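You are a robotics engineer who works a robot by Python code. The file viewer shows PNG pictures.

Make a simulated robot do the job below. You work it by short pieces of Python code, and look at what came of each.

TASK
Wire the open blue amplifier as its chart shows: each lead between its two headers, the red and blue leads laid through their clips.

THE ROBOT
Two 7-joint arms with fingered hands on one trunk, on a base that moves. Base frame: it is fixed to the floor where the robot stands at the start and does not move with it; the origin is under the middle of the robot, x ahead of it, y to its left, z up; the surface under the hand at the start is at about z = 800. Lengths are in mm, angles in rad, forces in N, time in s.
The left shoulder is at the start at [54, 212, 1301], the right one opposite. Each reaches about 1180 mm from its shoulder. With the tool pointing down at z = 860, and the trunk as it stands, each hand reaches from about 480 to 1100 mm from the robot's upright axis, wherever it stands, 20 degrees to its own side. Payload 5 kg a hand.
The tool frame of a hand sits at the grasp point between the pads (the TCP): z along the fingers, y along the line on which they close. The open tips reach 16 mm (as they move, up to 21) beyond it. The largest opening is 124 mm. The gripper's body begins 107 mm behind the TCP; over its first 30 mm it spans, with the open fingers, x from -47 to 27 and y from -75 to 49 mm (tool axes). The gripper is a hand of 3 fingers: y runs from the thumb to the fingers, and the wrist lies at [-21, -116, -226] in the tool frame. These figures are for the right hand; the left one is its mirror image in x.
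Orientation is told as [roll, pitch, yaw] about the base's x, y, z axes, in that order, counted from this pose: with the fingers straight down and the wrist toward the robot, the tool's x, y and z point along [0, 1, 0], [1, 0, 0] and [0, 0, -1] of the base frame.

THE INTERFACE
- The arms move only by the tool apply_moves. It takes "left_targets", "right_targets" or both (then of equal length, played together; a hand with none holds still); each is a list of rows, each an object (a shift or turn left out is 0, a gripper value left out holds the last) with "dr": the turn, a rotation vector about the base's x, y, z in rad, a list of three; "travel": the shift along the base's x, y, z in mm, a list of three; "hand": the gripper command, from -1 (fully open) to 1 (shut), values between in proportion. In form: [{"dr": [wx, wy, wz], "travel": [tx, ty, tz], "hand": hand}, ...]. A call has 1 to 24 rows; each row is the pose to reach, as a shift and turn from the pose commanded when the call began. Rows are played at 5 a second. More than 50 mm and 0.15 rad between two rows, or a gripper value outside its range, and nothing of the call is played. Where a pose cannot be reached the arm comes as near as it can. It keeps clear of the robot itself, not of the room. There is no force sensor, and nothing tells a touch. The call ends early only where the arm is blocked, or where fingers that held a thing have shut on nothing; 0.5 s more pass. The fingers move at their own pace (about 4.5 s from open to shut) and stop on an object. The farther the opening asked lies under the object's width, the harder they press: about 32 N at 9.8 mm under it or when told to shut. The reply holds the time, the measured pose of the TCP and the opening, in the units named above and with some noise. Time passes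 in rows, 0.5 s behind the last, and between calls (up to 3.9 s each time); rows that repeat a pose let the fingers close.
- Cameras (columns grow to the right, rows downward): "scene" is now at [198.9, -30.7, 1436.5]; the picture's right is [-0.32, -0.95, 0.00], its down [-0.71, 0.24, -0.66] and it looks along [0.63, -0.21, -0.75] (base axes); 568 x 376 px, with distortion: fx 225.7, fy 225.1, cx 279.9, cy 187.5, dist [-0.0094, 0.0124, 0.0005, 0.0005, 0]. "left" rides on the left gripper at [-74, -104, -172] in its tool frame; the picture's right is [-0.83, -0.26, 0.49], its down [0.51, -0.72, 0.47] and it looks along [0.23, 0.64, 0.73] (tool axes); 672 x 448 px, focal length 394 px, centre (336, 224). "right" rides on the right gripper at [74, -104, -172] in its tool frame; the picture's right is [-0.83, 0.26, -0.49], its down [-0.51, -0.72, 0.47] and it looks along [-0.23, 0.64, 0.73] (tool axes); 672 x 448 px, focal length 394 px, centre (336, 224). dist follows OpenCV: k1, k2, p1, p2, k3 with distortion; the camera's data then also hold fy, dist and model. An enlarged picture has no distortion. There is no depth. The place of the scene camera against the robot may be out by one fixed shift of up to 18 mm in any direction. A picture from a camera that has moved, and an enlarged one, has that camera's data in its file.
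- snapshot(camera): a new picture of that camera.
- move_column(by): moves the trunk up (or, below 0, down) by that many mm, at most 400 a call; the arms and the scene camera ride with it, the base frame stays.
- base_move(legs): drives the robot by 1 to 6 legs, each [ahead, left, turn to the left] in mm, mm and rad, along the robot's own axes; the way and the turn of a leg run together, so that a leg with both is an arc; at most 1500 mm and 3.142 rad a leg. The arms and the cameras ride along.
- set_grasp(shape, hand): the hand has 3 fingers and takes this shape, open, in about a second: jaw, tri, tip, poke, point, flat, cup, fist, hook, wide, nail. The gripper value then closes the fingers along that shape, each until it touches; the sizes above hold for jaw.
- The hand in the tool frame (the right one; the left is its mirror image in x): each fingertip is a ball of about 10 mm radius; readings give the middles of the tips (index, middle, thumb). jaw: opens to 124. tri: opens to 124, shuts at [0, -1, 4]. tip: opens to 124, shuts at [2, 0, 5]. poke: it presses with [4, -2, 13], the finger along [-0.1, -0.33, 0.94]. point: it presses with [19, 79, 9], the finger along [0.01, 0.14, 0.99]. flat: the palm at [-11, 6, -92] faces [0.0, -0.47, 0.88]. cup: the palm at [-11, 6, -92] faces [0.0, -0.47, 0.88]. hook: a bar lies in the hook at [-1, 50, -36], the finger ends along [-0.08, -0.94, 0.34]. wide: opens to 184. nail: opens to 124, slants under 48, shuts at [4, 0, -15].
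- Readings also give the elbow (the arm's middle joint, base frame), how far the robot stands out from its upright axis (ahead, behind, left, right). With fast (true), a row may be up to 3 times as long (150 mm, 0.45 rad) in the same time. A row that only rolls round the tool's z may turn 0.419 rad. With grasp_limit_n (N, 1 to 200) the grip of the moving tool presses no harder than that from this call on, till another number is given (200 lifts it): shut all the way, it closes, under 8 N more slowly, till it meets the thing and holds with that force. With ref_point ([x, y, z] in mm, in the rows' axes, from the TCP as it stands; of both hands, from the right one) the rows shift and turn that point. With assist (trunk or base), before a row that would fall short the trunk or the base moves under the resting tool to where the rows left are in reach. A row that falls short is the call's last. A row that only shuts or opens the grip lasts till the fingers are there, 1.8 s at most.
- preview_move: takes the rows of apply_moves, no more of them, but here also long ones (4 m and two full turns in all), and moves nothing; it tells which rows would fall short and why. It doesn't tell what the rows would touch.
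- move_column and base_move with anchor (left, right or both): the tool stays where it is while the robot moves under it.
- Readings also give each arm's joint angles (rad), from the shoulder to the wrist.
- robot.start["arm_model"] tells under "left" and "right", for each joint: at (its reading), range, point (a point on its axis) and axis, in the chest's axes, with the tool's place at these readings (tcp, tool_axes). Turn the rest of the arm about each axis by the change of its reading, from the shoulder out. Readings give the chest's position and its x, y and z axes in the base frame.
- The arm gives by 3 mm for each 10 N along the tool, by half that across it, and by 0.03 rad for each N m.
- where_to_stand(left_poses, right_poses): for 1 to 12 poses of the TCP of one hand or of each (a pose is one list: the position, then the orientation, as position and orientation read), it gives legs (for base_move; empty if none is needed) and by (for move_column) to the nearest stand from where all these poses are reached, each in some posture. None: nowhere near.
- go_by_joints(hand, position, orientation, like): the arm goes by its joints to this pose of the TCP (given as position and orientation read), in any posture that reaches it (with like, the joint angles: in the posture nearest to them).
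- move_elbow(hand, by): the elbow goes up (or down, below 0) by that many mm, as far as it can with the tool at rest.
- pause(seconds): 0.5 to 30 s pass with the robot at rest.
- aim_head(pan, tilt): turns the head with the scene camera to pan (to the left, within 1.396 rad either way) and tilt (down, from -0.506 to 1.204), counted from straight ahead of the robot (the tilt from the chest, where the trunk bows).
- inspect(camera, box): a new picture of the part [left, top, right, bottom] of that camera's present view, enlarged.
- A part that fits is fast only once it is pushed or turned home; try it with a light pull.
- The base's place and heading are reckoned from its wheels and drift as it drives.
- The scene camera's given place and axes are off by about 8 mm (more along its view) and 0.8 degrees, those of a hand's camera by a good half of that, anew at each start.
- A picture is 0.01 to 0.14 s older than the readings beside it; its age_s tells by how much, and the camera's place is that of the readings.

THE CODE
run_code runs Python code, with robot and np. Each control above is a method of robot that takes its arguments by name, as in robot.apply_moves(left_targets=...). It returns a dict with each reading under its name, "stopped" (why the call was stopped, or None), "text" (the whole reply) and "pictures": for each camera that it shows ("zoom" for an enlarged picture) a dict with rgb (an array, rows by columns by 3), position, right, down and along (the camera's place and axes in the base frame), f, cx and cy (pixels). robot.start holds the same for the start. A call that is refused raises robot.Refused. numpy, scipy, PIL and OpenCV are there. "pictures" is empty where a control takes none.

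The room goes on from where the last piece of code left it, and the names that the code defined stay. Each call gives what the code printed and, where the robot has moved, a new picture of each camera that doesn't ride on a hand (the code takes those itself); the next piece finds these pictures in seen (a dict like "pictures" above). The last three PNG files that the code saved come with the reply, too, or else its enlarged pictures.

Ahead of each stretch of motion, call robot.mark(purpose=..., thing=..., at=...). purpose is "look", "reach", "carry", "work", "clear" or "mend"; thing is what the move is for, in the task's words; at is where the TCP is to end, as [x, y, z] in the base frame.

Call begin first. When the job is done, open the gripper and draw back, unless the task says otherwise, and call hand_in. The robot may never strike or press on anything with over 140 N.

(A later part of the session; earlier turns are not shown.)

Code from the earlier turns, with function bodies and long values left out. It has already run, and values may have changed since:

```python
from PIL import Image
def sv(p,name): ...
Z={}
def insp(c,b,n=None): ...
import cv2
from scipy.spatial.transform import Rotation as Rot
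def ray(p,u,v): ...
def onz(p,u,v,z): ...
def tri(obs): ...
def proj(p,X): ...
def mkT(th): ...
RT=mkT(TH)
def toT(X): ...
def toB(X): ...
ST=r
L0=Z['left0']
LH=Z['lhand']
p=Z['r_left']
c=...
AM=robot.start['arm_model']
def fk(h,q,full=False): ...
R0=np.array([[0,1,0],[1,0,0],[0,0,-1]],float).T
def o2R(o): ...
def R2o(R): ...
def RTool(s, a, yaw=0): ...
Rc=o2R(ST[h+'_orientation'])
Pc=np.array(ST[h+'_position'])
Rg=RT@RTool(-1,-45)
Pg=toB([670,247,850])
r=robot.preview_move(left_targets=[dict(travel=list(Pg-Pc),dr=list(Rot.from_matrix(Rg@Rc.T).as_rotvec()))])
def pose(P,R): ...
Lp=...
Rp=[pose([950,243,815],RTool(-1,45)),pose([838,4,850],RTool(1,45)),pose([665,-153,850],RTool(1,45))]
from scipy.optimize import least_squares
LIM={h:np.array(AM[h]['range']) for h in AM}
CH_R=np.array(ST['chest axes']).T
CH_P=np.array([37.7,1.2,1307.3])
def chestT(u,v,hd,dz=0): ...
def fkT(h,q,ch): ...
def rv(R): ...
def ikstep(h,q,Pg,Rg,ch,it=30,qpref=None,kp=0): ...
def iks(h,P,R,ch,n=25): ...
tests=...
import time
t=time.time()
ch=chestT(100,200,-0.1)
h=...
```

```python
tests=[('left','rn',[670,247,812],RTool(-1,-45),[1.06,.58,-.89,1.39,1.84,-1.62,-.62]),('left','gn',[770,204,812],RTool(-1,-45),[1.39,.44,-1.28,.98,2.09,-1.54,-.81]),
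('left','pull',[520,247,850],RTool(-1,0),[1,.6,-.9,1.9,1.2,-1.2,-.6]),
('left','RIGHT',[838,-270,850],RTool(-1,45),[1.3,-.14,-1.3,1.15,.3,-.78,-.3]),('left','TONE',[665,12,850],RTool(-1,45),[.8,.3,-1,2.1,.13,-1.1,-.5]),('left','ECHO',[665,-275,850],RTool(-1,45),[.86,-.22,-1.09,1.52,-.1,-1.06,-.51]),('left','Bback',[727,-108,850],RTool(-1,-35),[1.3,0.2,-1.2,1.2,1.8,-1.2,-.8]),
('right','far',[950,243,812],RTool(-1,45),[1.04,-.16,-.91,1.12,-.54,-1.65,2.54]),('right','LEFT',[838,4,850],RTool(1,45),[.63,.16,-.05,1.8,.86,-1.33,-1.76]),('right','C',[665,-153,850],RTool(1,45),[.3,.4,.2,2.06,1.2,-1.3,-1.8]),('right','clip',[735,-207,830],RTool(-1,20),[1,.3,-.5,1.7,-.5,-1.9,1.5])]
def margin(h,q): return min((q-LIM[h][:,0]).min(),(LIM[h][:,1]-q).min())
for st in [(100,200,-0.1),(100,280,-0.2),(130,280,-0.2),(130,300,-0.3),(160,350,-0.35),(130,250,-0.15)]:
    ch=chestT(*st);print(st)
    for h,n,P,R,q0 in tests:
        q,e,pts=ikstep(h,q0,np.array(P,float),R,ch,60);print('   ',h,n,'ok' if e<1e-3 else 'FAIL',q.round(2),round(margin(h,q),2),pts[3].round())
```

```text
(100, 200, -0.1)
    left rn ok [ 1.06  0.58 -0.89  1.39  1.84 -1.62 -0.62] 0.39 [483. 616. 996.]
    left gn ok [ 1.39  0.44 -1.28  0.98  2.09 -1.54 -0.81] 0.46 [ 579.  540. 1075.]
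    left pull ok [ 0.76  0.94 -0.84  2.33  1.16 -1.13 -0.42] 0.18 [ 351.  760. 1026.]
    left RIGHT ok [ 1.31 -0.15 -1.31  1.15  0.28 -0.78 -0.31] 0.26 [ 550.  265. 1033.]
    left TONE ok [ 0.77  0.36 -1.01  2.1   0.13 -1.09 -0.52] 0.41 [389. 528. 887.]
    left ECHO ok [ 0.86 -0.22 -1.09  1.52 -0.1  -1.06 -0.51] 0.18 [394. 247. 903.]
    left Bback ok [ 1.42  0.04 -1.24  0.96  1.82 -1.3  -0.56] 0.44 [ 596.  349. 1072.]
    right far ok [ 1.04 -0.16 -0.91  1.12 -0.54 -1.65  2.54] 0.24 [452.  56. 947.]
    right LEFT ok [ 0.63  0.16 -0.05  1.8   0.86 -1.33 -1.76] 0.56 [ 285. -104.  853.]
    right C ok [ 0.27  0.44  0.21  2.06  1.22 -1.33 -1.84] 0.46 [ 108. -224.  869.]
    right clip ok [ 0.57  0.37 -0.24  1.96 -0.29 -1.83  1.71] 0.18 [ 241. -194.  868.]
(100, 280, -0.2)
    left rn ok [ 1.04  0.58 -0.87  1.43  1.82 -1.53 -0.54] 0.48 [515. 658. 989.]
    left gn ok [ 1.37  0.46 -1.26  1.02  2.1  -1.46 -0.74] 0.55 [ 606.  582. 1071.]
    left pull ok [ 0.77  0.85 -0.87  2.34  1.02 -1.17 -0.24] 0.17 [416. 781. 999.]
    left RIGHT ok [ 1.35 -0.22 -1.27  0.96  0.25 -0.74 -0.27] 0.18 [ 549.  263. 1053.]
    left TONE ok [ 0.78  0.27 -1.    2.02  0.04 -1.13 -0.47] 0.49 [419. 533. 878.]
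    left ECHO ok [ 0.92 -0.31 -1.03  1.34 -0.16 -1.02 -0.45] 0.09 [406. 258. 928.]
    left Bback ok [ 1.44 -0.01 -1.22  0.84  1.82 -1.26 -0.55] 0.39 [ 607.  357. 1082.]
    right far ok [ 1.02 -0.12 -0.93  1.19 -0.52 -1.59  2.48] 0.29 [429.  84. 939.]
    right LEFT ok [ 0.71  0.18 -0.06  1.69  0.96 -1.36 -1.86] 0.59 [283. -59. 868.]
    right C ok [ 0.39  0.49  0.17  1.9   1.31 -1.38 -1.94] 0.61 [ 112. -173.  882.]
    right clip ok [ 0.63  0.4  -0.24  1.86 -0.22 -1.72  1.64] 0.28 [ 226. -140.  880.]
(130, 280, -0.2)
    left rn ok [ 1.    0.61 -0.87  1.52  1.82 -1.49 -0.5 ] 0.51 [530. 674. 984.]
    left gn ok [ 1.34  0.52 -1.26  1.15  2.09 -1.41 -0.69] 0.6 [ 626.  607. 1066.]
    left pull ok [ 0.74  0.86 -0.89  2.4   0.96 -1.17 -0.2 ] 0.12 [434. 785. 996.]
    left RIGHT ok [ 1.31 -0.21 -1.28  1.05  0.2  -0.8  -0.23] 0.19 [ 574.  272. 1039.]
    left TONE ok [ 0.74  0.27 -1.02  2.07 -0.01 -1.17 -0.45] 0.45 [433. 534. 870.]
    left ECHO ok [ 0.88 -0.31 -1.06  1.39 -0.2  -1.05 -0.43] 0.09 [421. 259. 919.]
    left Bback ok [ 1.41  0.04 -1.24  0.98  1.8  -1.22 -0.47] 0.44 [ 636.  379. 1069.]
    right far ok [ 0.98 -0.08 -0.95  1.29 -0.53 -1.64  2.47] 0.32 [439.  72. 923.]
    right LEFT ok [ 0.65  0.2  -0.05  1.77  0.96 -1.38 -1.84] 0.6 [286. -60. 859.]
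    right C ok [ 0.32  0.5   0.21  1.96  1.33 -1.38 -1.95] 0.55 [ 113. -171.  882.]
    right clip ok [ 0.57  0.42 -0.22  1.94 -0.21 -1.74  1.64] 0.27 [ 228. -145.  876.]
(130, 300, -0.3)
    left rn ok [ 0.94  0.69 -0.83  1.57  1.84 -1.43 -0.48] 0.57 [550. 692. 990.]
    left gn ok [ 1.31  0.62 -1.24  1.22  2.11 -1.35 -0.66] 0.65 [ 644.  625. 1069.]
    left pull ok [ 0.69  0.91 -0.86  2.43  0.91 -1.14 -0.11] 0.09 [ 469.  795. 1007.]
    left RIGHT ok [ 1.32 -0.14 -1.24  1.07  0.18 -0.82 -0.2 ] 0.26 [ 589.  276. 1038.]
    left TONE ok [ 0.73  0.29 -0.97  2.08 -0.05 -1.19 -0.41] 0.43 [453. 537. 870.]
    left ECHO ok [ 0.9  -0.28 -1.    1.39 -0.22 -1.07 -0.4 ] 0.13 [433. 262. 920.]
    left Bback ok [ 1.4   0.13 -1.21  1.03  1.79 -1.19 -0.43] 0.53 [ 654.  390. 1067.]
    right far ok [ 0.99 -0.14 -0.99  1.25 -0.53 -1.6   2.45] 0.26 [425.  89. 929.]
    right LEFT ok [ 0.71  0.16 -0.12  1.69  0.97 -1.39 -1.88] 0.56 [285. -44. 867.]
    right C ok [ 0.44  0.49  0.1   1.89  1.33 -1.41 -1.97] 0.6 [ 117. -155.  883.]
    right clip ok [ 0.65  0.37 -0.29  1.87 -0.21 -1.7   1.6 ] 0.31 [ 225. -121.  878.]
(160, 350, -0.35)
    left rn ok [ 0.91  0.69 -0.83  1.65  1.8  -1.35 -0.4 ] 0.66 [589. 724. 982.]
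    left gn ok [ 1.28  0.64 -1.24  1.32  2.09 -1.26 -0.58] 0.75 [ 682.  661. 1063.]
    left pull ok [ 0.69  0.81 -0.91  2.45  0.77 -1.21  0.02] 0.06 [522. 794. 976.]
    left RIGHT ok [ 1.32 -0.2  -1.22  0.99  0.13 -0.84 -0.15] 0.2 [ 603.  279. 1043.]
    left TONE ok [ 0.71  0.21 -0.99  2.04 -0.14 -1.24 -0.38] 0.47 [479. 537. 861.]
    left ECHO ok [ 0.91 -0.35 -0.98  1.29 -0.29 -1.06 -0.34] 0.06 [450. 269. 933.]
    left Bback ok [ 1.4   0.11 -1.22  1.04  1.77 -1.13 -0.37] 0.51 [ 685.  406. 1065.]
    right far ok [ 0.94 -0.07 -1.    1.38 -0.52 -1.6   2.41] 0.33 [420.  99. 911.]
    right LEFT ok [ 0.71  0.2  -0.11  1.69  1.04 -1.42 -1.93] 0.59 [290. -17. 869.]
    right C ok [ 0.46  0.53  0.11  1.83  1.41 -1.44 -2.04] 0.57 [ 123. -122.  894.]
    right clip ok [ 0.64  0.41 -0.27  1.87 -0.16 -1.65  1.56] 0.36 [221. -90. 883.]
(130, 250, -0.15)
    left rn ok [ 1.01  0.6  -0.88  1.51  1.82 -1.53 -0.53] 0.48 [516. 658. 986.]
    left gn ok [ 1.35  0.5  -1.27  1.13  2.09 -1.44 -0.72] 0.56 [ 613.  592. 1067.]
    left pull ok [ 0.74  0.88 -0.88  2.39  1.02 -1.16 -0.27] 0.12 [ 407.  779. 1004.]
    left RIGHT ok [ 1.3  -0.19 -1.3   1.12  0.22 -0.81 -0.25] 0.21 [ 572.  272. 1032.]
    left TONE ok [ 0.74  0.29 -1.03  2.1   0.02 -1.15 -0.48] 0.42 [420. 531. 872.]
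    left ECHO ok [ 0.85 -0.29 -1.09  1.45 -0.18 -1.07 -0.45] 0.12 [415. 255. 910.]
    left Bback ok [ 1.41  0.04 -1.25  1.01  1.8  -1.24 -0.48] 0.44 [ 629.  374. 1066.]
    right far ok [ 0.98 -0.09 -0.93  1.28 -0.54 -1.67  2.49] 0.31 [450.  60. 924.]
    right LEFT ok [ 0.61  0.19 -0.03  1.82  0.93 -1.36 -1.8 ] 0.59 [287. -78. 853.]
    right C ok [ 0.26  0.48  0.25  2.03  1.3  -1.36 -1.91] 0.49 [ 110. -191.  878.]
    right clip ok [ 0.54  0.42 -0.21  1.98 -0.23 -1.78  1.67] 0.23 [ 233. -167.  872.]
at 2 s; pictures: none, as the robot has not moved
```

```python
robot.mark(purpose='reach',thing='the red lead',at=[float(x) for x in toB([798,378,1128])])
r=robot.base_move(legs=[[141,284,-0.537]]);print(r['text']);ST=r
for c in ['left','right']:
    p=robot.snapshot(camera=c)['pictures'][c]; Z[c+'1']=p; sv(p,c+'.png')
print(toT(r['left_position']),toT(r['right_position']),toT(r['right_elbow']))
```

```text
t: 5.4
left_position: [876.0, 87.4, 1127.8]
left_orientation: [0.0, 0.0, -0.547]
left_width: 119.0
left_shape: tip
left_fingertips: [[-1.1, 67.1, 4.3], [13.0, -4.9, -57.0], [-0.3, -72.0, 2.6]]
left_joint angles: [1.223, 0.81, -0.546, 2.203, 0.826, -1.819, 0.833]
left_elbow: [777.3, 529.2, 1098.1]
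right_position: [605.3, -496.5, 1120.7]
right_orientation: [-0.001, -0.001, -0.546]
right_width: 119.0
right_shape: tip
right_fingertips: [[1.1, 66.3, 4.5], [-13.0, -4.1, -56.7], [0.3, -73.2, 2.6]]
right_joint angles: [1.065, 0.318, 0.255, 1.894, 0.325, -2.007, -0.141]
right_elbow: [330.4, -275.6, 978.5]
trunk travel left (down, up): [-489.0, 74.0]
robot x, y, heading: [205.1, 238.3, -0.544]
stands out: [800.0, 260.0, 640.0, 507.0]
chest position: [239.6, 217.1, 1308.8]
chest axes: [[0.7967, -0.4851, -0.3606], [0.5199, 0.8542, -0.0003], [0.3081, -0.1873, 0.9327]]
head pan, tilt: [-0.323, 0.848]
[ 797.826  372.14  1127.8  ] [ 735.424 -268.425 1120.7  ] [ 402.944 -150.849  978.5  ]
at 5 s; pictures: scene, left.png, right.png
```

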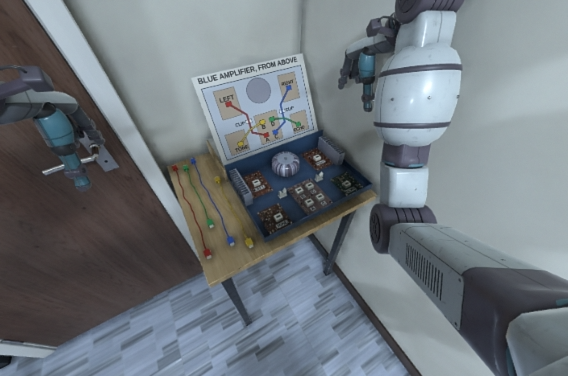

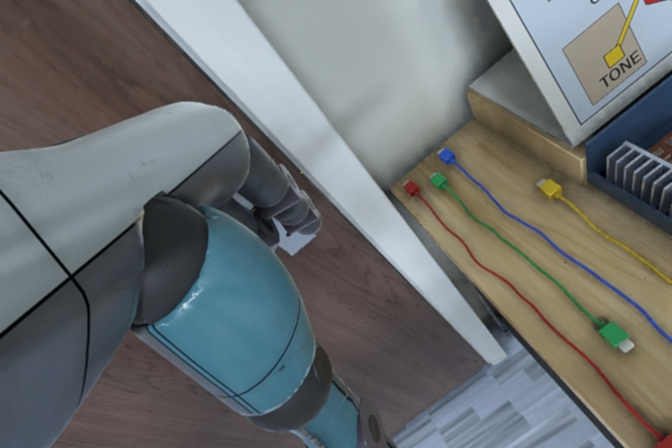

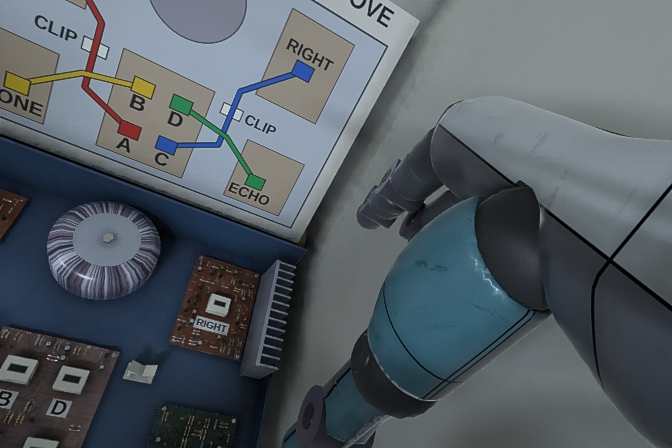

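```python
DB=[]  # all pictures with pose index
POSE=1
def campose(c):
    return robot.snapshot(camera=c)['pictures'][c]
CP={}
def look(c,XT,size,name=None):
    key=(c,POSE)
    if key not in CP: CP[key]=campose(c)
    p=CP[key]; X=toB(XT); uv=proj(p,X); d=(X-p['position'])@p['along']; H,Wd=p['rgb'].shape[:2]
    hh=max(size/2*p['f']/d,8); hw=hh*1.5
    b=[max(0,uv[0]-hw),max(0,uv[1]-hh),min(Wd,uv[0]+hw),min(H,uv[1]+hh)]
    if b[2]-b[0]<5 or b[3]-b[1]<5 or d<0: print('out of view',c,uv); return None
    z=robot.inspect(camera=c,box=[int(round(x)) for x in b])['pictures']['zoom']
    z['cam']=c;z['pose']=POSE;z['name']=name;DB.append(z)
    if name: Z[name]=z
    return z
def mont(ps,name,cols=2):
    ims=[p['rgb'] if isinstance(p,dict) else p for p in ps if p is not None]
    h=max(i.shape[0] for i in ims);w=max(i.shape[1] for i in ims);rows=(len(ims)+cols-1)//cols
    M=np.zeros((rows*h,min(cols,len(ims))*w,3),np.uint8)
    for k,i in enumerate(ims): M[(k//cols)*h:(k//cols)*h+i.shape[0],(k%cols)*w:(k%cols)*w+i.shape[1]]=i
    Image.fromarray(M).save(name)
HD=dict(LEFT=[838,4,832],RIGHT=[838,-270,832],TONE=[665,12,832],ECHO=[665,-275,832],B=[727,-108,832],D=[727,-153,832],A=[665,-108,832],C=[665,-153,832])
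ps=[look('scene',HD[n],70,'s1_'+n) for n in HD]
mont(ps,'m1.png',3)
print([ (p['position'],p['along'],p['f']) for p in ps[:3]])
ps=[look('right',HD[n],60,'r1_'+n) for n in ['B','D','RIGHT']]+[look('right',[750,-207,825],60,'r1_clip')]
print([ (p['position'],p['along'],p['f']) for p in ps[:3]])
mont(ps,'m2.png')
mont([look('scene',[760,-130,830],450,'s1_amp'),look('scene',[850,180,810],450,'s1_leads'),look('left',[770,204,810],50,'l1_gn'),look('scene',[770,204,810],70,'s1_gn')],'m3.png')
```

```text
[(array([ 363.1,  105.7, 1436.5]), array([ 0.426, -0.505, -0.751]), 3569.5), (array([ 363.1,  105.7, 1436.5]), array([ 0.426, -0.505, -0.751]), 3569.5), (array([ 363.1,  105.7, 1436.5]), array([ 0.426, -0.505, -0.751]), 3569.5)]
[(array([ 555.3, -378.8, 1293.4]), array([ 0.428, -0.531, -0.731]), 2674.9), (array([ 555.3, -378.8, 1293.4]), array([ 0.428, -0.531, -0.731]), 2802.3), (array([ 555.3, -378.8, 1293.4]), array([ 0.428, -0.531, -0.731]), 3578.6)]
at 5 s; pictures: m1.png, m2.png, m3.png
```

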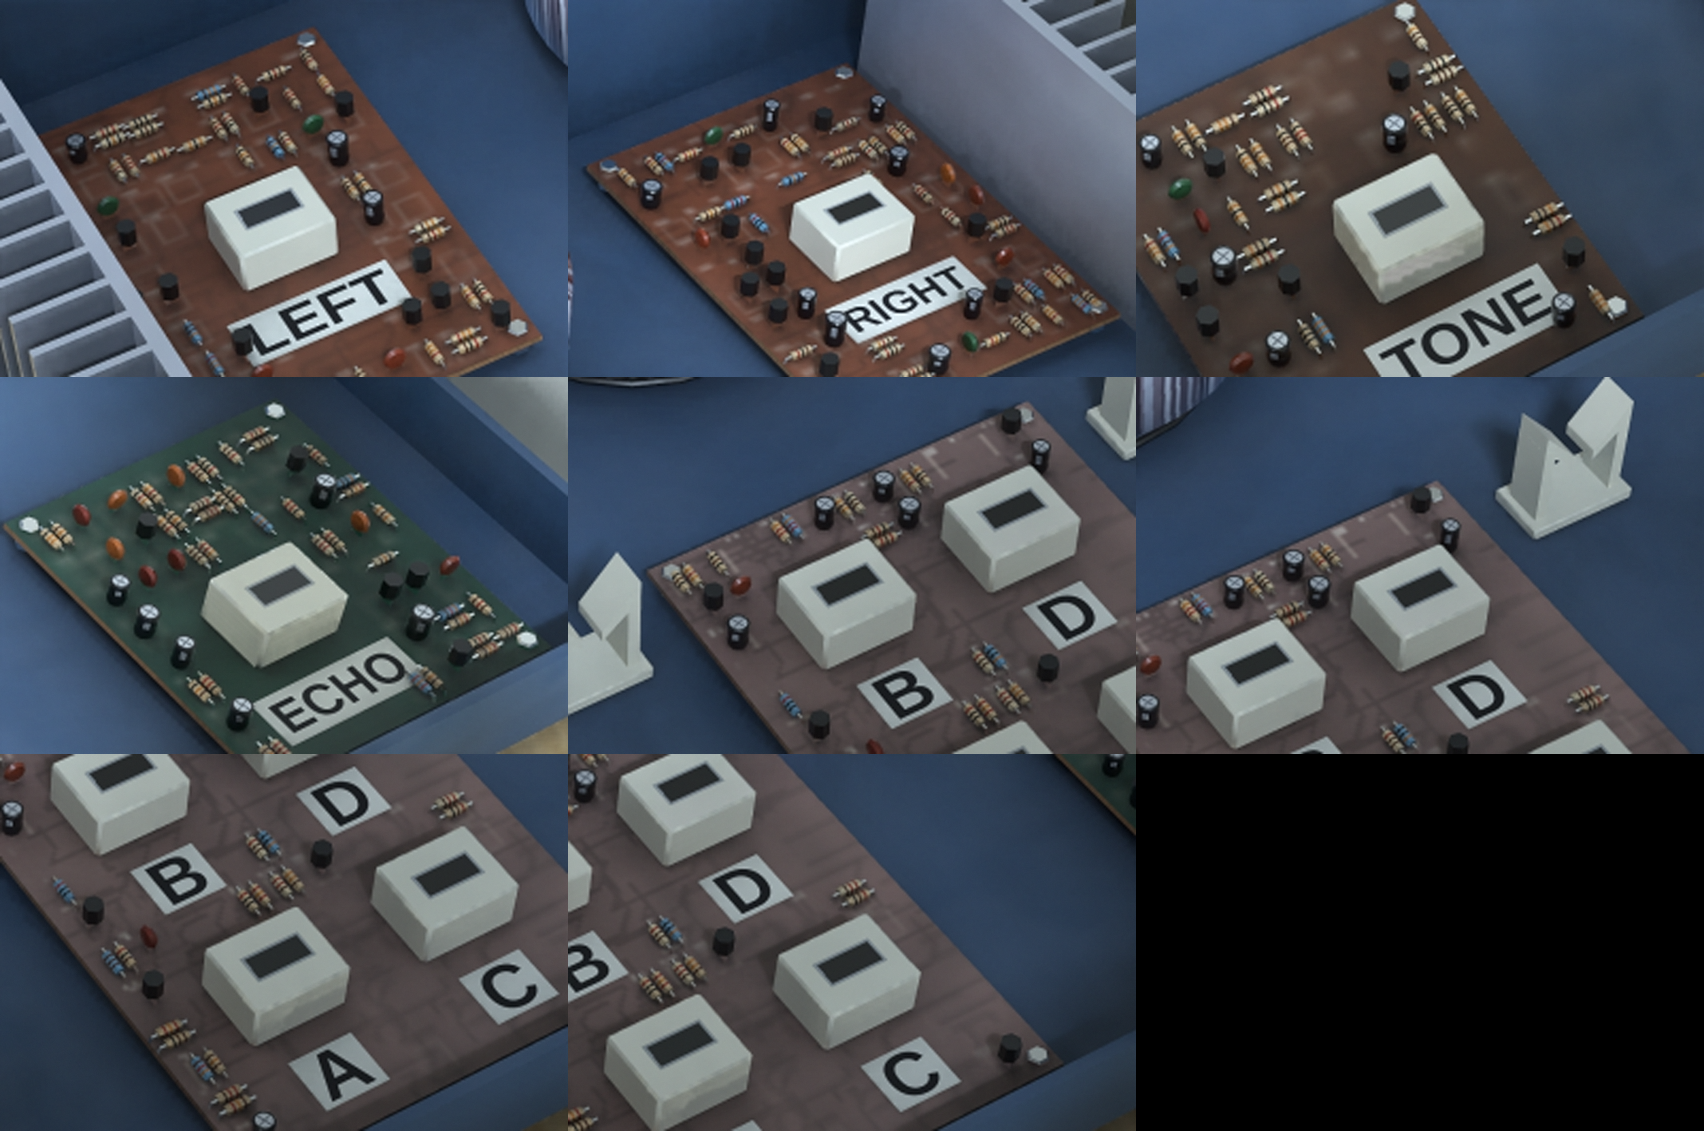

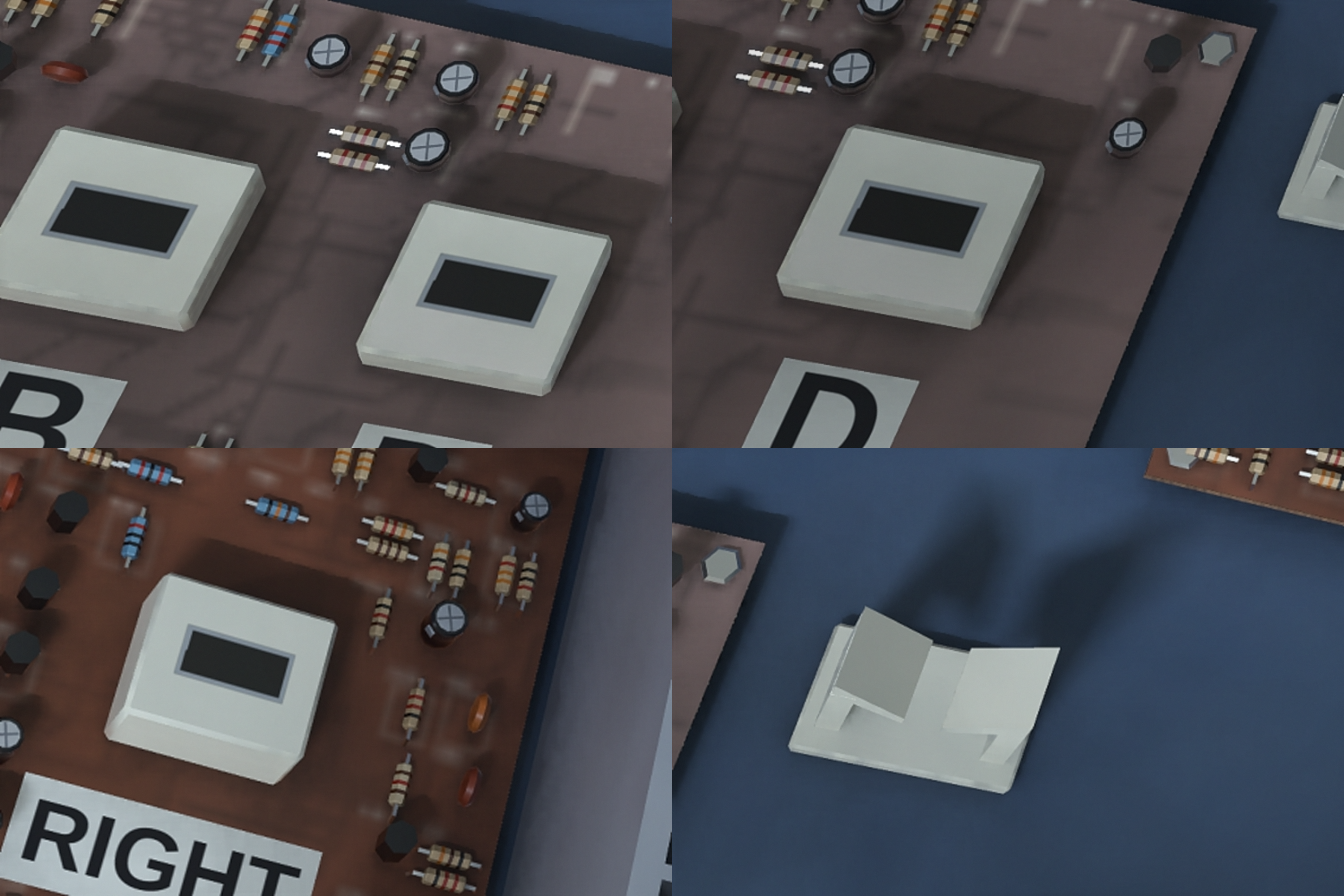

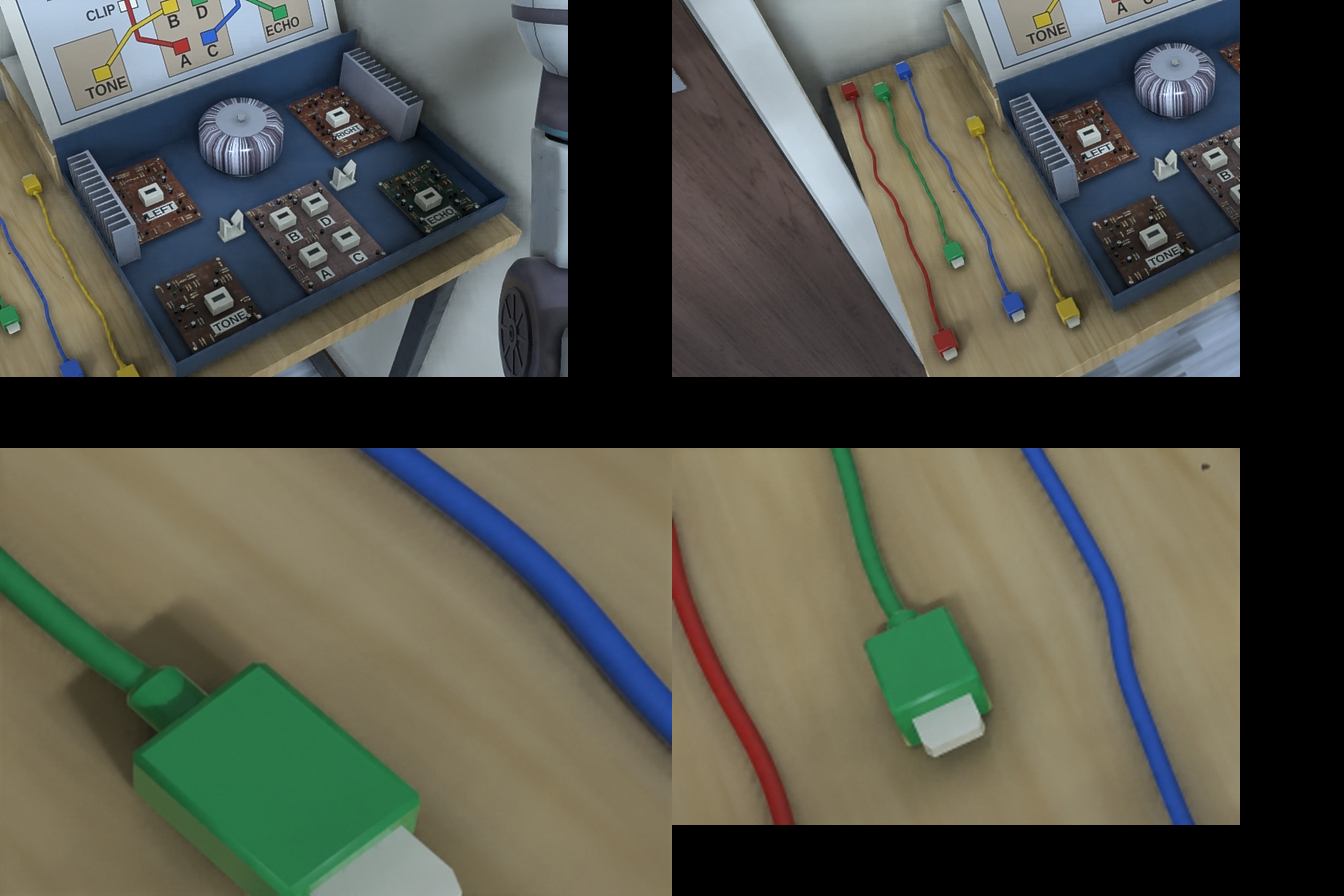

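```python
from scipy import ndimage as ndi
def fitquad(img,quad,w=4,sign=1):
    g=ndi.gaussian_filter(img.astype(float).mean(2),0.8); c=quad.mean(0); lines=[]
    for i in range(4):
        a,b=quad[i],quad[(i+1)%4]; t=(b-a)/np.linalg.norm(b-a); n=np.array([t[1],-t[0]])
        if n@((a+b)/2-c)<0:n=-n
        P=[]
        for s in np.linspace(.15,.85,25):
            x=a+(b-a)*s; ks=np.arange(-w,w+.01,.25); pr=ndi.map_coordinates(g,[x[1]+ks*n[1],x[0]+ks*n[0]],order=1)
            d=ndi.gaussian_filter1d(np.gradient(pr)*sign,2); P.append(x+ks[d.argmax()]*n)
        vx,vy,x0,y0=cv2.fitLine(np.array(P,np.float32),cv2.DIST_HUBER,0,.01,.01).ravel(); lines.append(np.cross([x0,y0,1],[x0+vx,y0+vy,1]))
    q=np.array([np.cross(lines[i-1],lines[i]) for i in range(4)]); return q[:,:2]/q[:,2:]
def slot(p,uv,rad=90):
    g=ndi.gaussian_filter(p['rgb'].astype(float).min(2),1.0); best=None
    x0,y0=int(uv[0]),int(uv[1]); sub=g[max(0,y0-rad):y0+rad,max(0,x0-rad):x0+rad]; hi=np.percentile(sub,90)
    lab,n=ndi.label(g<hi*0.62)
    for i,sl in enumerate(ndi.find_objects(lab)):
        m=(lab==i+1); ar=m.sum()
        if ar<250 or ar>60000: continue
        if m[0].any() or m[-1].any() or m[:,0].any() or m[:,-1].any(): continue
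        cn=max(cv2.findContours(m.astype(np.uint8),cv2.RETR_EXTERNAL,cv2.CHAIN_APPROX_NONE)[0],key=len)
        if ar/cv2.contourArea(cv2.convexHull(cn))<0.95: continue
        ap=cv2.approxPolyDP(cn,0.04*cv2.arcLength(cn,True),True)
        if len(ap)!=4: continue
        c=np.array(ndi.center_of_mass(m))[::-1]; d=np.linalg.norm(c-uv)
        if d<rad and (best is None or d<best[0]): best=(d,c,ap[:,0].astype(float))
    if best is None: return None
    return best[1]+0.5,best[2]+0.5
OBS=[] # (picture, feature, u, v, sigma_mm)
for n,c in dict(r_left='right',r_clip='right',r_sink='right',s_clip='scene',s_sink='scene',amp='scene',l_red='left',plugs='scene',l_far='left',r_far='right').items(): Z[n].update(cam=c,pose=0,name=n)
def addslot(p,n,uv=None):
    if p is None: return
    s=slot(p,np.array(uv) if uv is not None else proj(p,toB(HD[n])))
    if s is None: print('no slot',p['name'],n); return
    OBS.append((p,n,*s[0],0.15)); print(p['name'],n,s[0])
for n in HD: addslot(Z['s1_'+n],n)
for n in ['B','D','RIGHT']: addslot(Z['r1_'+n],n)
addslot(Z['r_left'],'LEFT',(342,193));addslot(Z['r_clip'],'B',(339,357));addslot(Z['s_clip'],'B',(483,250))
def darkc(p,uv,r=(9,5)):
    g=p['rgb'].astype(float).mean(2);x,y=uv
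    lab,_=ndi.label(g<(g[y,x]+np.percentile(g[y-8:y+8,x-12:x+12],90))/2); m=lab==lab[y,x]; return np.array(ndi.center_of_mass(m))[::-1]+.5,m.sum()
for n,uv in dict(LEFT=(132,133),RIGHT=(428,136),TONE=(126,280),ECHO=(482,285),B=(267,225),D=(320,225),A=(275,282),C=(331,283)).items():
    c,a=darkc(Z['amp'],uv);print(n,c,a)
    if a<200: OBS.append((Z['amp'],n,*c,0.3))
print([ (c,CP[(c,1)]['position']) for c in ['left','right']])
for c in ['left','right']:
    R=o2R(ST[c+'_orientation']);p=CP[(c,1)];print((p['position']-ST[c+'_position'])@R,np.array([p['right'],p['down'],p['along']])@R)
```

```text
s1_LEFT LEFT [269.185 208.95 ]
s1_RIGHT RIGHT [286.738 208.058]
s1_TONE TONE [272.168 210.018]
s1_ECHO ECHO [279.758 208.826]
s1_B B [279.613 207.833]
s1_D D [286.584 211.681]
s1_A A [278.021 202.919]
s1_C C [281.878 208.528]
r1_B B [120.062 220.181]
no slot r1_D D
no slot r1_RIGHT RIGHT
r_left LEFT [342.674 193.62 ]
r_clip B [339.228 357.305]
s_clip B [483.334 251.056]
LEFT [132.242 133.032] 62
RIGHT [429.905 136.405] 74
TONE [126.5 280. ] 102
ECHO [482. 285.] 106
B [268.01  225.052] 96
D [321.444 225.767] 90
A [275.587 282.024] 103
C [331.5 283. ] 104
[('left', array([ 750.1,   78.8, 1299.2])), ('right', array([ 555.3, -378.8, 1293.4]))]
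[ -72.829 -103.057 -171.4  ] [[-0.83  -0.261  0.493]
 [ 0.507 -0.722  0.471]
 [ 0.233  0.641  0.731]]
[  74.451 -103.676 -172.878] [[-0.831  0.262 -0.491]
 [-0.507 -0.722  0.472]
 [-0.231  0.641  0.732]]
at 5 s; pictures: none, as the robot has not moved
```

```python
addslot(Z['r1_D'],'D',(241,220));addslot(Z['r1_RIGHT'],'RIGHT',(235,215))
OBS+= [(Z['l1_gn'],'gn_rl',134,313,.4),(Z['l1_gn'],'gn_rr',260,214,.4),(Z['s1_gn'],'gn_rl',193,194,.4),(Z['s1_gn'],'gn_rr',274,159,.4),
 (Z['plugs'],'gn_rl',239,42,.5),(Z['plugs'],'gn_rr',279,42,.5),(Z['l_red'],'rn_rl',201,186,.4),(Z['l_red'],'rn_rr',319,169,.4),(Z['plugs'],'rn_rl',105,212,.5),(Z['plugs'],'rn_rr',149,211,.5)]
CAL={c:np.zeros(6) for c in ['scene','left','right']}
def corr(p,cal=None,base=None,extra=None):
    k=(CAL if cal is None else cal)[p['cam']]
    if extra is not None: k=k+extra
    R=np.array([p['right'],p['down'],p['along']]).T; U,_,Vt=np.linalg.svd(R);R=U@Vt
    o=np.array(p['position'])+R@k[:3]; R=R@cv2.Rodrigues(k[3:]/1000)[0]
    if p['pose']==0 and base is not None: M=mkT(base[2]/1000); o=M@o+[base[0],base[1],0]; R=M@R
    R=RT.T@R;o=RT.T@o
    q=dict(p);q.update(position=o,right=R[:,0],down=R[:,1],along=R[:,2]);return q   # table frame
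PT={n:np.array(v,float) for n,v in HD.items()}
BASE0=np.zeros(3); EX={}
def BA(verbose=True):
    global CAL,BASE0,EX
    names=sorted({o[1] for o in OBS}); cams=list(CAL); views=sorted({(o[0]['cam'],o[0]['pose']) for o in OBS})
    for n in names:
        if n not in PT:
            o=[o for o in OBS if o[1]==n][0]; PT[n]=onz(corr(o[0]),o[2],o[3],815)
    x0=np.r_[np.concatenate([CAL[c] for c in cams]),BASE0,np.concatenate([PT[n] for n in names]),np.zeros(6*len(views))]
    def unp(x):
        return {c:x[6*i:6*i+6] for i,c in enumerate(cams)},x[18:21],{n:x[21+3*i:24+3*i] for i,n in enumerate(names)},{v:x[21+3*len(names)+6*i:][:6] for i,v in enumerate(views)}
    def res(x):
        cal,b,pt,ex=unp(x);r=[];cache={}
        for p,n,u,v,s in OBS:
            if id(p) not in cache: cache[id(p)]=corr(p,cal,b,ex[(p['cam'],p['pose'])])
            q=cache[id(p)];d=(pt[n]-q['position'])@q['along'];r+=list((proj(q,pt[n])-[u,v])*d/q['f']/s)
        for c in cams: k=1 if c=='scene' else .6; r+=list(cal[c]/(k*np.array([4.5,4.5,7,8,8,8])))
        r+=list(b/[8,8,12])
        for v in views: r+=list(ex[v]/[.6,.6,.6,1,1,1])
        zs=np.array([pt[n][2] for n in HD]); r+=list((zs-zs.mean())/.2)
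        return np.array(r)
    s=least_squares(res,x0);CAL,BASE0,pt,EX=unp(s.x);PT.update(pt)
    sd=np.sqrt(np.diag(np.linalg.inv(s.jac.T@s.jac)));c2,b2,p2,_=unp(sd)
    if verbose:
        print('cost',2*s.cost,len(s.fun)-len(s.x),BASE0)
        for c in cams:print(c,CAL[c].round(1),c2[c].round(1))
        for n in names:print(n,PT[n].round(1),p2[n].round(1))
BA()
mont([look('scene',[590,-370,800],150,'s1_corner'),look('scene',[450,-360,0],600,'s1_wall'),look('scene',[670,247,810],70,'s1_rn'),look('scene',[660,150,810],90,'s1_bn')],'m1.png')
```

```text
r1_D D [241.918 219.443]
r1_RIGHT RIGHT [235.278 216.257]
cost 21.326852307518237 36 [ 0.347 -0.093  3.492]
scene [  0.1   3.3   4.7   2.3 -10.9   5.7] [2.8 2.9 4.1 2.2 3.1 3.1]
left [-0.3 -1.   0.9  1.  -0.8 -1.4] [2.5 2.3 3.7 4.4 4.5 4.6]
right [ 0.3 -0.  -2.7 -1.8 -2.3  1.2] [2.5 2.3 3.5 4.2 4.2 3.7]
A [663.6 -95.2 832.2] [2.8 2.9 5.3]
B [724.2 -95.7 832.2] [3.  2.9 5.3]
C [ 663.1 -139.6  832.2] [2.8 3.1 5.3]
D [ 723.7 -140.1  832.2] [3.  3.1 5.3]
ECHO [ 662.2 -258.6  832.2] [3.  3.9 5.3]
LEFT [836.2  17.6 832.2] [3.6 2.6 5.3]
RIGHT [ 833.7 -254.9  832.2] [3.8 4.  5.4]
TONE [664.5  24.  832.2] [2.7 2.4 5.3]
gn_rl [775.3 227.5 819.6] [3.3 2.7 5.6]
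gn_rr [775.8 210.1 818.9] [3.3 2.7 5.6]
rn_rl [678.4 268.2 819.6] [4.  3.  6.5]
rn_rr [678.6 250.5 819.1] [3.9 2.9 6.4]
at 5 s; pictures: m1.png
```

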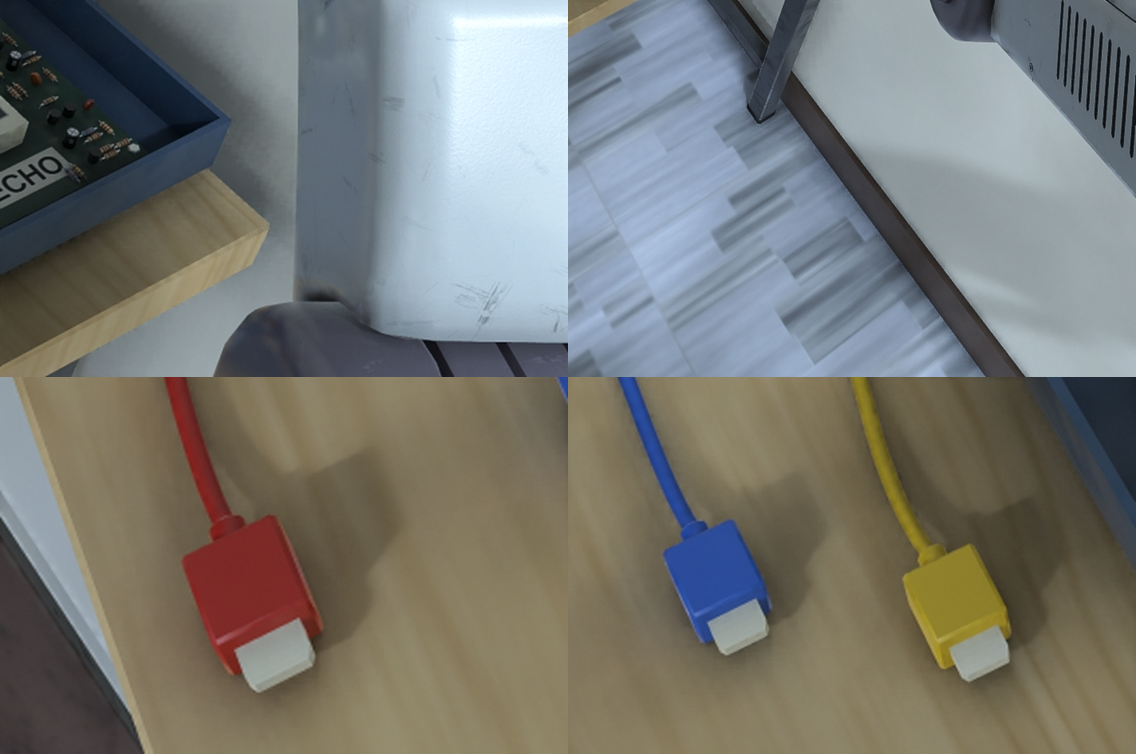

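```python
def C(p): return corr(p,CAL,BASE0)
q=C(Z['s1_wall'])
for uv in [(214,100),(414,376),(141,0)]: print(onz(q,*uv,0))
Z['wall'].update(cam='scene',pose=0);q=C(Z['wall'])
for uv in [(252,170),(287,376),(226,30)]: print(onz(q,*uv,0))
q=C(Z['s1_corner']);print(onz(q,269,226,803),onz(q,211,168,803),onz(q,230,121,832))
a=insp('scene',[345,0,490,130]);b=insp('scene',[0,50,110,200]);c=insp('right',[230,200,380,448]);d=look('scene',[450,-350,30],150,'s1_bb')
mont([a,b,c,d],'m1.png');print(a['f'],a['cx'],a['cy'])
def chest_now(r): return toT(r['chest position']),RT.T@np.array(r['chest axes']).T
a.update(cam='scene',pose=1);P,R,pts,axs=fkT('right',ST['right_joint angles'],chest_now(ST));print(P,pts,proj(C(a),pts[4:]),(pts-C(a)['position'])@C(a)['along'])
```

```text
[ 631.613 -338.676    0.   ]
[ 185.019 -330.565    0.   ]
[ 846.676 -341.721    0.   ]
[ 640.67  -338.147    0.   ]
[ 246.534 -339.488   -0.   ]
[1036.479 -330.238    0.   ]
[ 581.284 -334.983  803.   ] [ 614.288 -337.661  803.   ] [ 613.86  -335.717  832.   ]
650.8 -111.9 542.6
[ 735.784 -267.583 1122.273] [[ 145.932  155.034 1301.626]
 [ 128.505   73.171 1301.652]
 [ 204.688   11.038 1197.051]
 [ 404.86  -147.532  977.502]
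 [ 490.289 -197.878 1084.408]
 [ 618.08  -264.338 1347.784]
 [ 650.455 -271.25  1303.897]] [[241.855 480.049]
 [315.593   3.677]
 [250.6    75.769]] [ 24.267  40.98  183.546 515.19  500.798 398.878 452.666]
at 5 s; pictures: m1.png
```

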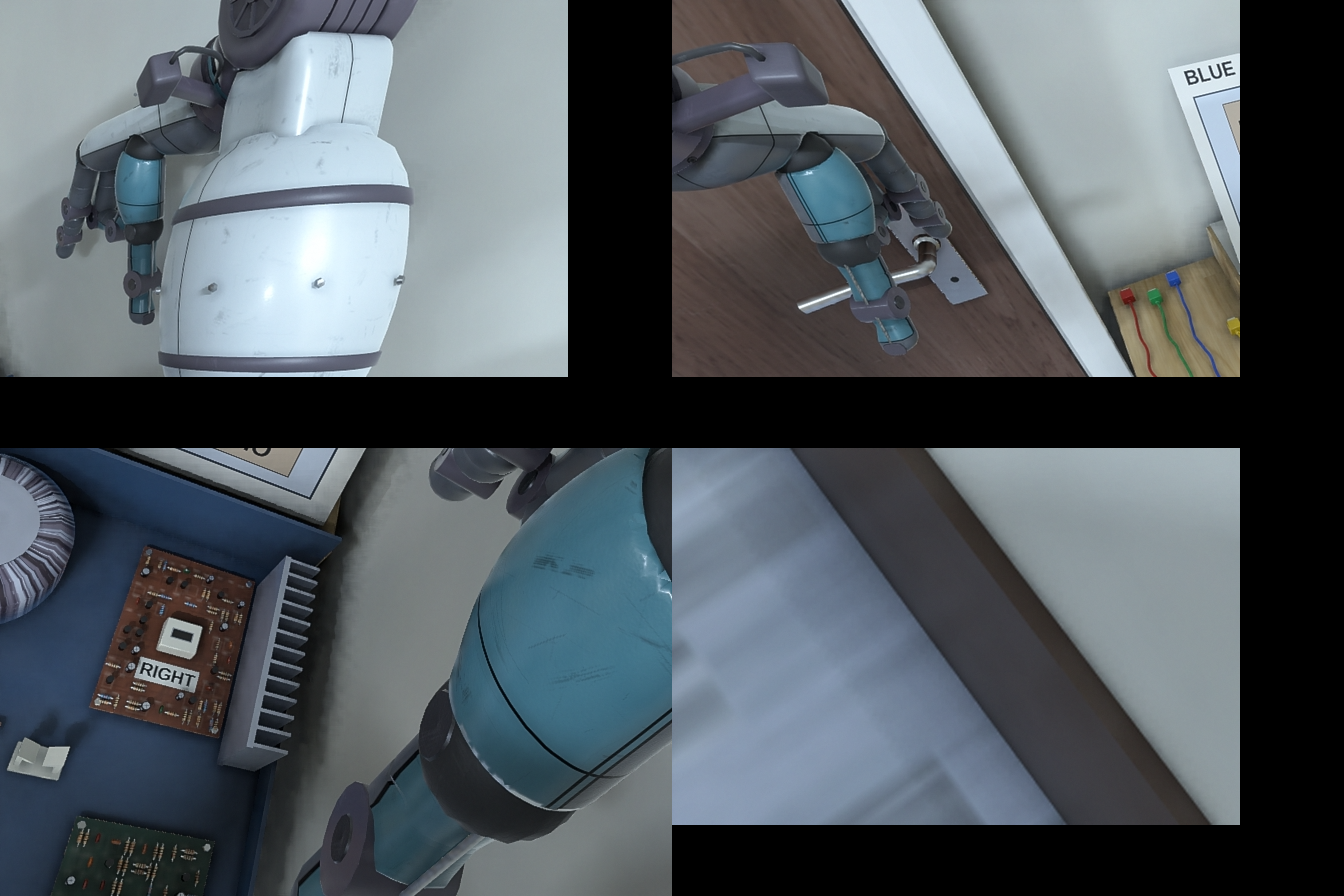

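```python
DIM=np.array([20.,18.,15.,9.,12.,4.5]) # L,W,T,Lt,Wt,Tt
def plugverts(D):
    L,W,T,Lt,Wt,Tt=D;b=.8;V=[]
    for sx in(-1,1):
        for sy in(-1,1):
            for sz in(-1,1):
                for k in range(3):
                    h=np.array([L/2-b,W/2-b,T/2-b]);h[k]+=b;V.append(h*[sx,sy,sz]-[L/2,0,0])
    Tn=[[x,sy*w,sz*Tt/2] for x,w in((0,Wt/2),(Lt-2.5,Wt/2),(Lt,Wt/2-1)) for sy in(-1,1) for sz in(-1,1)]
    Bt=[[-L-x,4.2*np.cos(a),4.2*np.sin(a)] for x in(0,9) for a in np.linspace(0,6.28,10)]
    return np.array(V),np.array(Tn),np.array(Bt)
def hull(P):
    i=cv2.convexHull(P.astype(np.float32),returnPoints=False).ravel();H=P[i]
    E=np.roll(H,-1,0)-H;ln=np.linalg.norm(E,axis=1)+1e-9;N=np.stack([E[:,1],-E[:,0]],1)/ln[:,None]
    if ((H-H.mean(0))*N).sum()<0:N=-N
    return H,E,N,ln
def sdist(h,X): return ((X[:,None]-h[0][None])*h[2][None]).sum(2).max(1)
def colmask(rgb,col):
    hsv=cv2.cvtColor(cv2.GaussianBlur(rgb,(0,0),0.8),cv2.COLOR_RGB2HSV).astype(float);H,S,V=hsv[...,0]*2,hsv[...,1]/255,hsv[...,2]/255
    if col=='red':m=((H<16)|(H>340))&(S>.5)&(V>.1)
    if col=='green':m=(H>85)&(H<165)&(S>.42)&(V>.12)
    if col=='blue':m=(H>214)&(H<245)&(S>.55)&(V>.3)
    if col=='yellow':m=(H>38)&(H<62)&(S>.62)&(V>.2)
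    if col=='white':m=(S<.25)&(V>.45)
    return m
def edgepts(q,P,R,D,col,wmm,use_t=True):
    B,Tn,Bt=[hull(proj(q,P+v@R.T)) for v in plugverts(D)];s=q['f']/((P-q['position'])@q['along'])
    lab=cv2.cvtColor(cv2.GaussianBlur(q['rgb'],(0,0),1.0),cv2.COLOR_RGB2LAB).astype(float)
    mb=colmask(q['rgb'],col).astype(float);mw=colmask(q['rgb'],'white').astype(float);out=[];Hh,Ww=mb.shape
    front=(q['position']-P)@R[:,0]>0
    for k,(h,m) in enumerate(((B,mb),(Tn,mw))):
        pts=[]
        for a,e,n,l in zip(*h):
            if k==1 and not use_t: break
            for t in np.arange(.25*s,l,.5*s):
                x=a+e*t/l
                if not(6<x[0]<Ww-6 and 6<x[1]<Hh-6):continue
                if k==0 and (sdist(Tn,x[None])[0]<.6*s or sdist(Bt,x[None])[0]<0):continue
                if k==1 and not front and sdist(B,x[None])[0]<.6*s:continue
                ks=np.arange(-wmm*s,wmm*s,.5);yy,xx=x[1]+ks*n[1]-.5,x[0]+ks*n[0]-.5
                g=sum(np.gradient(ndi.map_coordinates(lab[...,c],[yy,xx],order=1,mode='nearest'))**2*w for c,w in enumerate((.25 if k==0 else 1,1,1)))**.5
                o=max(.5*s,3)
                mi=ndi.map_coordinates(m,[yy-o*n[1],xx-o*n[0]],order=1);mo=ndi.map_coordinates(m,[yy+o*n[1],xx+o*n[0]],order=1)
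                sc=ndi.gaussian_filter1d(g,1.5)*(mi>.5)*((mo<.5) if k==0 else 1-.6*mo);j=sc.argmax()
                if sc[j]>.4 and 0<j<len(ks)-1:pts.append(x+ks[j]*n)
        out.append(np.array(pts).reshape(-1,2))
    return out
def fitplug(qs,P,R,col,sig=(5,5,5,.2,.2,.2),dims=False,ws=(3,2,1.2,.8),use_t=True,shift=0):
    P0=np.array(P,float);Rr=np.array(R);x=np.zeros(6+(6 if dims else 0)+(2*len(qs) if shift else 0))
    def un(x): return P0+x[:3],cv2.Rodrigues(x[3:6])[0]@Rr,DIM+(x[6:12] if dims else 0)
    def sh(x,i):
        q=dict(qs[i])
        if shift: d=x[len(x)-2*len(qs)+2*i:][:2];q['position']=q['position']+d[0]*q['right']+d[1]*q['down']
        return q
    for w in ws:
        E=[edgepts(sh(x,i),*un(x),col,w,use_t) for i in range(len(qs))]
        def res(x):
            P,R,D=un(x);V=plugverts(D);r=[]
            for i,e in enumerate(E):
                q=sh(x,i);s=q['f']/((P-q['position'])@q['along'])
                for k in(0,1):
                    if len(e[k]): d=sdist(hull(proj(q,P+V[k]@R.T)),e[k])/s/(w*.2); r.append(np.sign(d)*np.sqrt(np.log1p(d*d)))
            r.append(x[:6]/sig)
            if dims:r.append(x[6:12]/3)
            if shift:r.append(x[-2*len(qs):]/shift)
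            return np.concatenate(r)
        so=least_squares(res,x,x_scale=np.r_[1,1,1,.05,.05,.05,np.ones(len(x)-6)],diff_step=None);x=so.x
    P,R,D=un(x);ims=[]
    for i,e in enumerate(E):
        im=drawplug(sh(x,i),P,R,D)
        for k in(0,1):
            for pt in e[k]:cv2.circle(im,(int(pt[0]),int(pt[1])),1,(255,0,255),-1)
        ims.append(im)
    print('fit n',[len(k) for e in E for k in e],'rms',round(float(np.sqrt(np.mean(so.fun**2))),2),'P',P.round(2),'D',D.round(2) if dims else '', x[-2*len(qs):].round(1) if shift else '')
    return P,R,D,ims
def drawplug(q,P,R,D=None,im=None,c=(0,255,255)):
    im=q['rgb'].copy() if im is None else im
    for v in plugverts(DIM if D is None else D)[:2]: cv2.polylines(im,[((hull(proj(q,P+v@R.T))[0]-.5)*16).astype(np.int32)],True,c,1,cv2.LINE_AA,4)
    return im
RN=mkT(np.pi)
P,R,D,im1=fitplug([C(Z[n]) for n in('l_red','s1_rn','plugs')],[658.5,259.4,811.5],RN,'red',sig=(5,5,5,.002,.002,.2),dims=True,shift=1);print(R[:,0]);RNP=P
P,R,D,im2=fitplug([C(Z[n]) for n in('l1_gn','s1_gn','plugs')],[755.5,218.8,811.5],RN,'green',sig=(5,5,5,.002,.002,.2),dims=True,shift=1);print(R[:,0])
mont(im1+im2,'m1.png',3)
```

```text
fit n [107, 93, 119, 87, 108, 81] rms 0.66 P [663.37 260.39 804.92] D [20.08 18.04 14.46  7.95 12.36  4.45] [-2.6 -0.7  1.5  0.6  0.   0.4]
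[-1.     0.007  0.   ]
fit n [72, 43, 116, 86, 86, 73] rms 0.62 P [757.08 218.8  810.79] D [19.9  18.07 14.26  7.88 12.3   4.15] [-0.9 -0.2  1.4  0.5 -1.2 -0.4]
[-1.    -0.001  0.001]
at 5 s; pictures: none, as the robot has not moved
```

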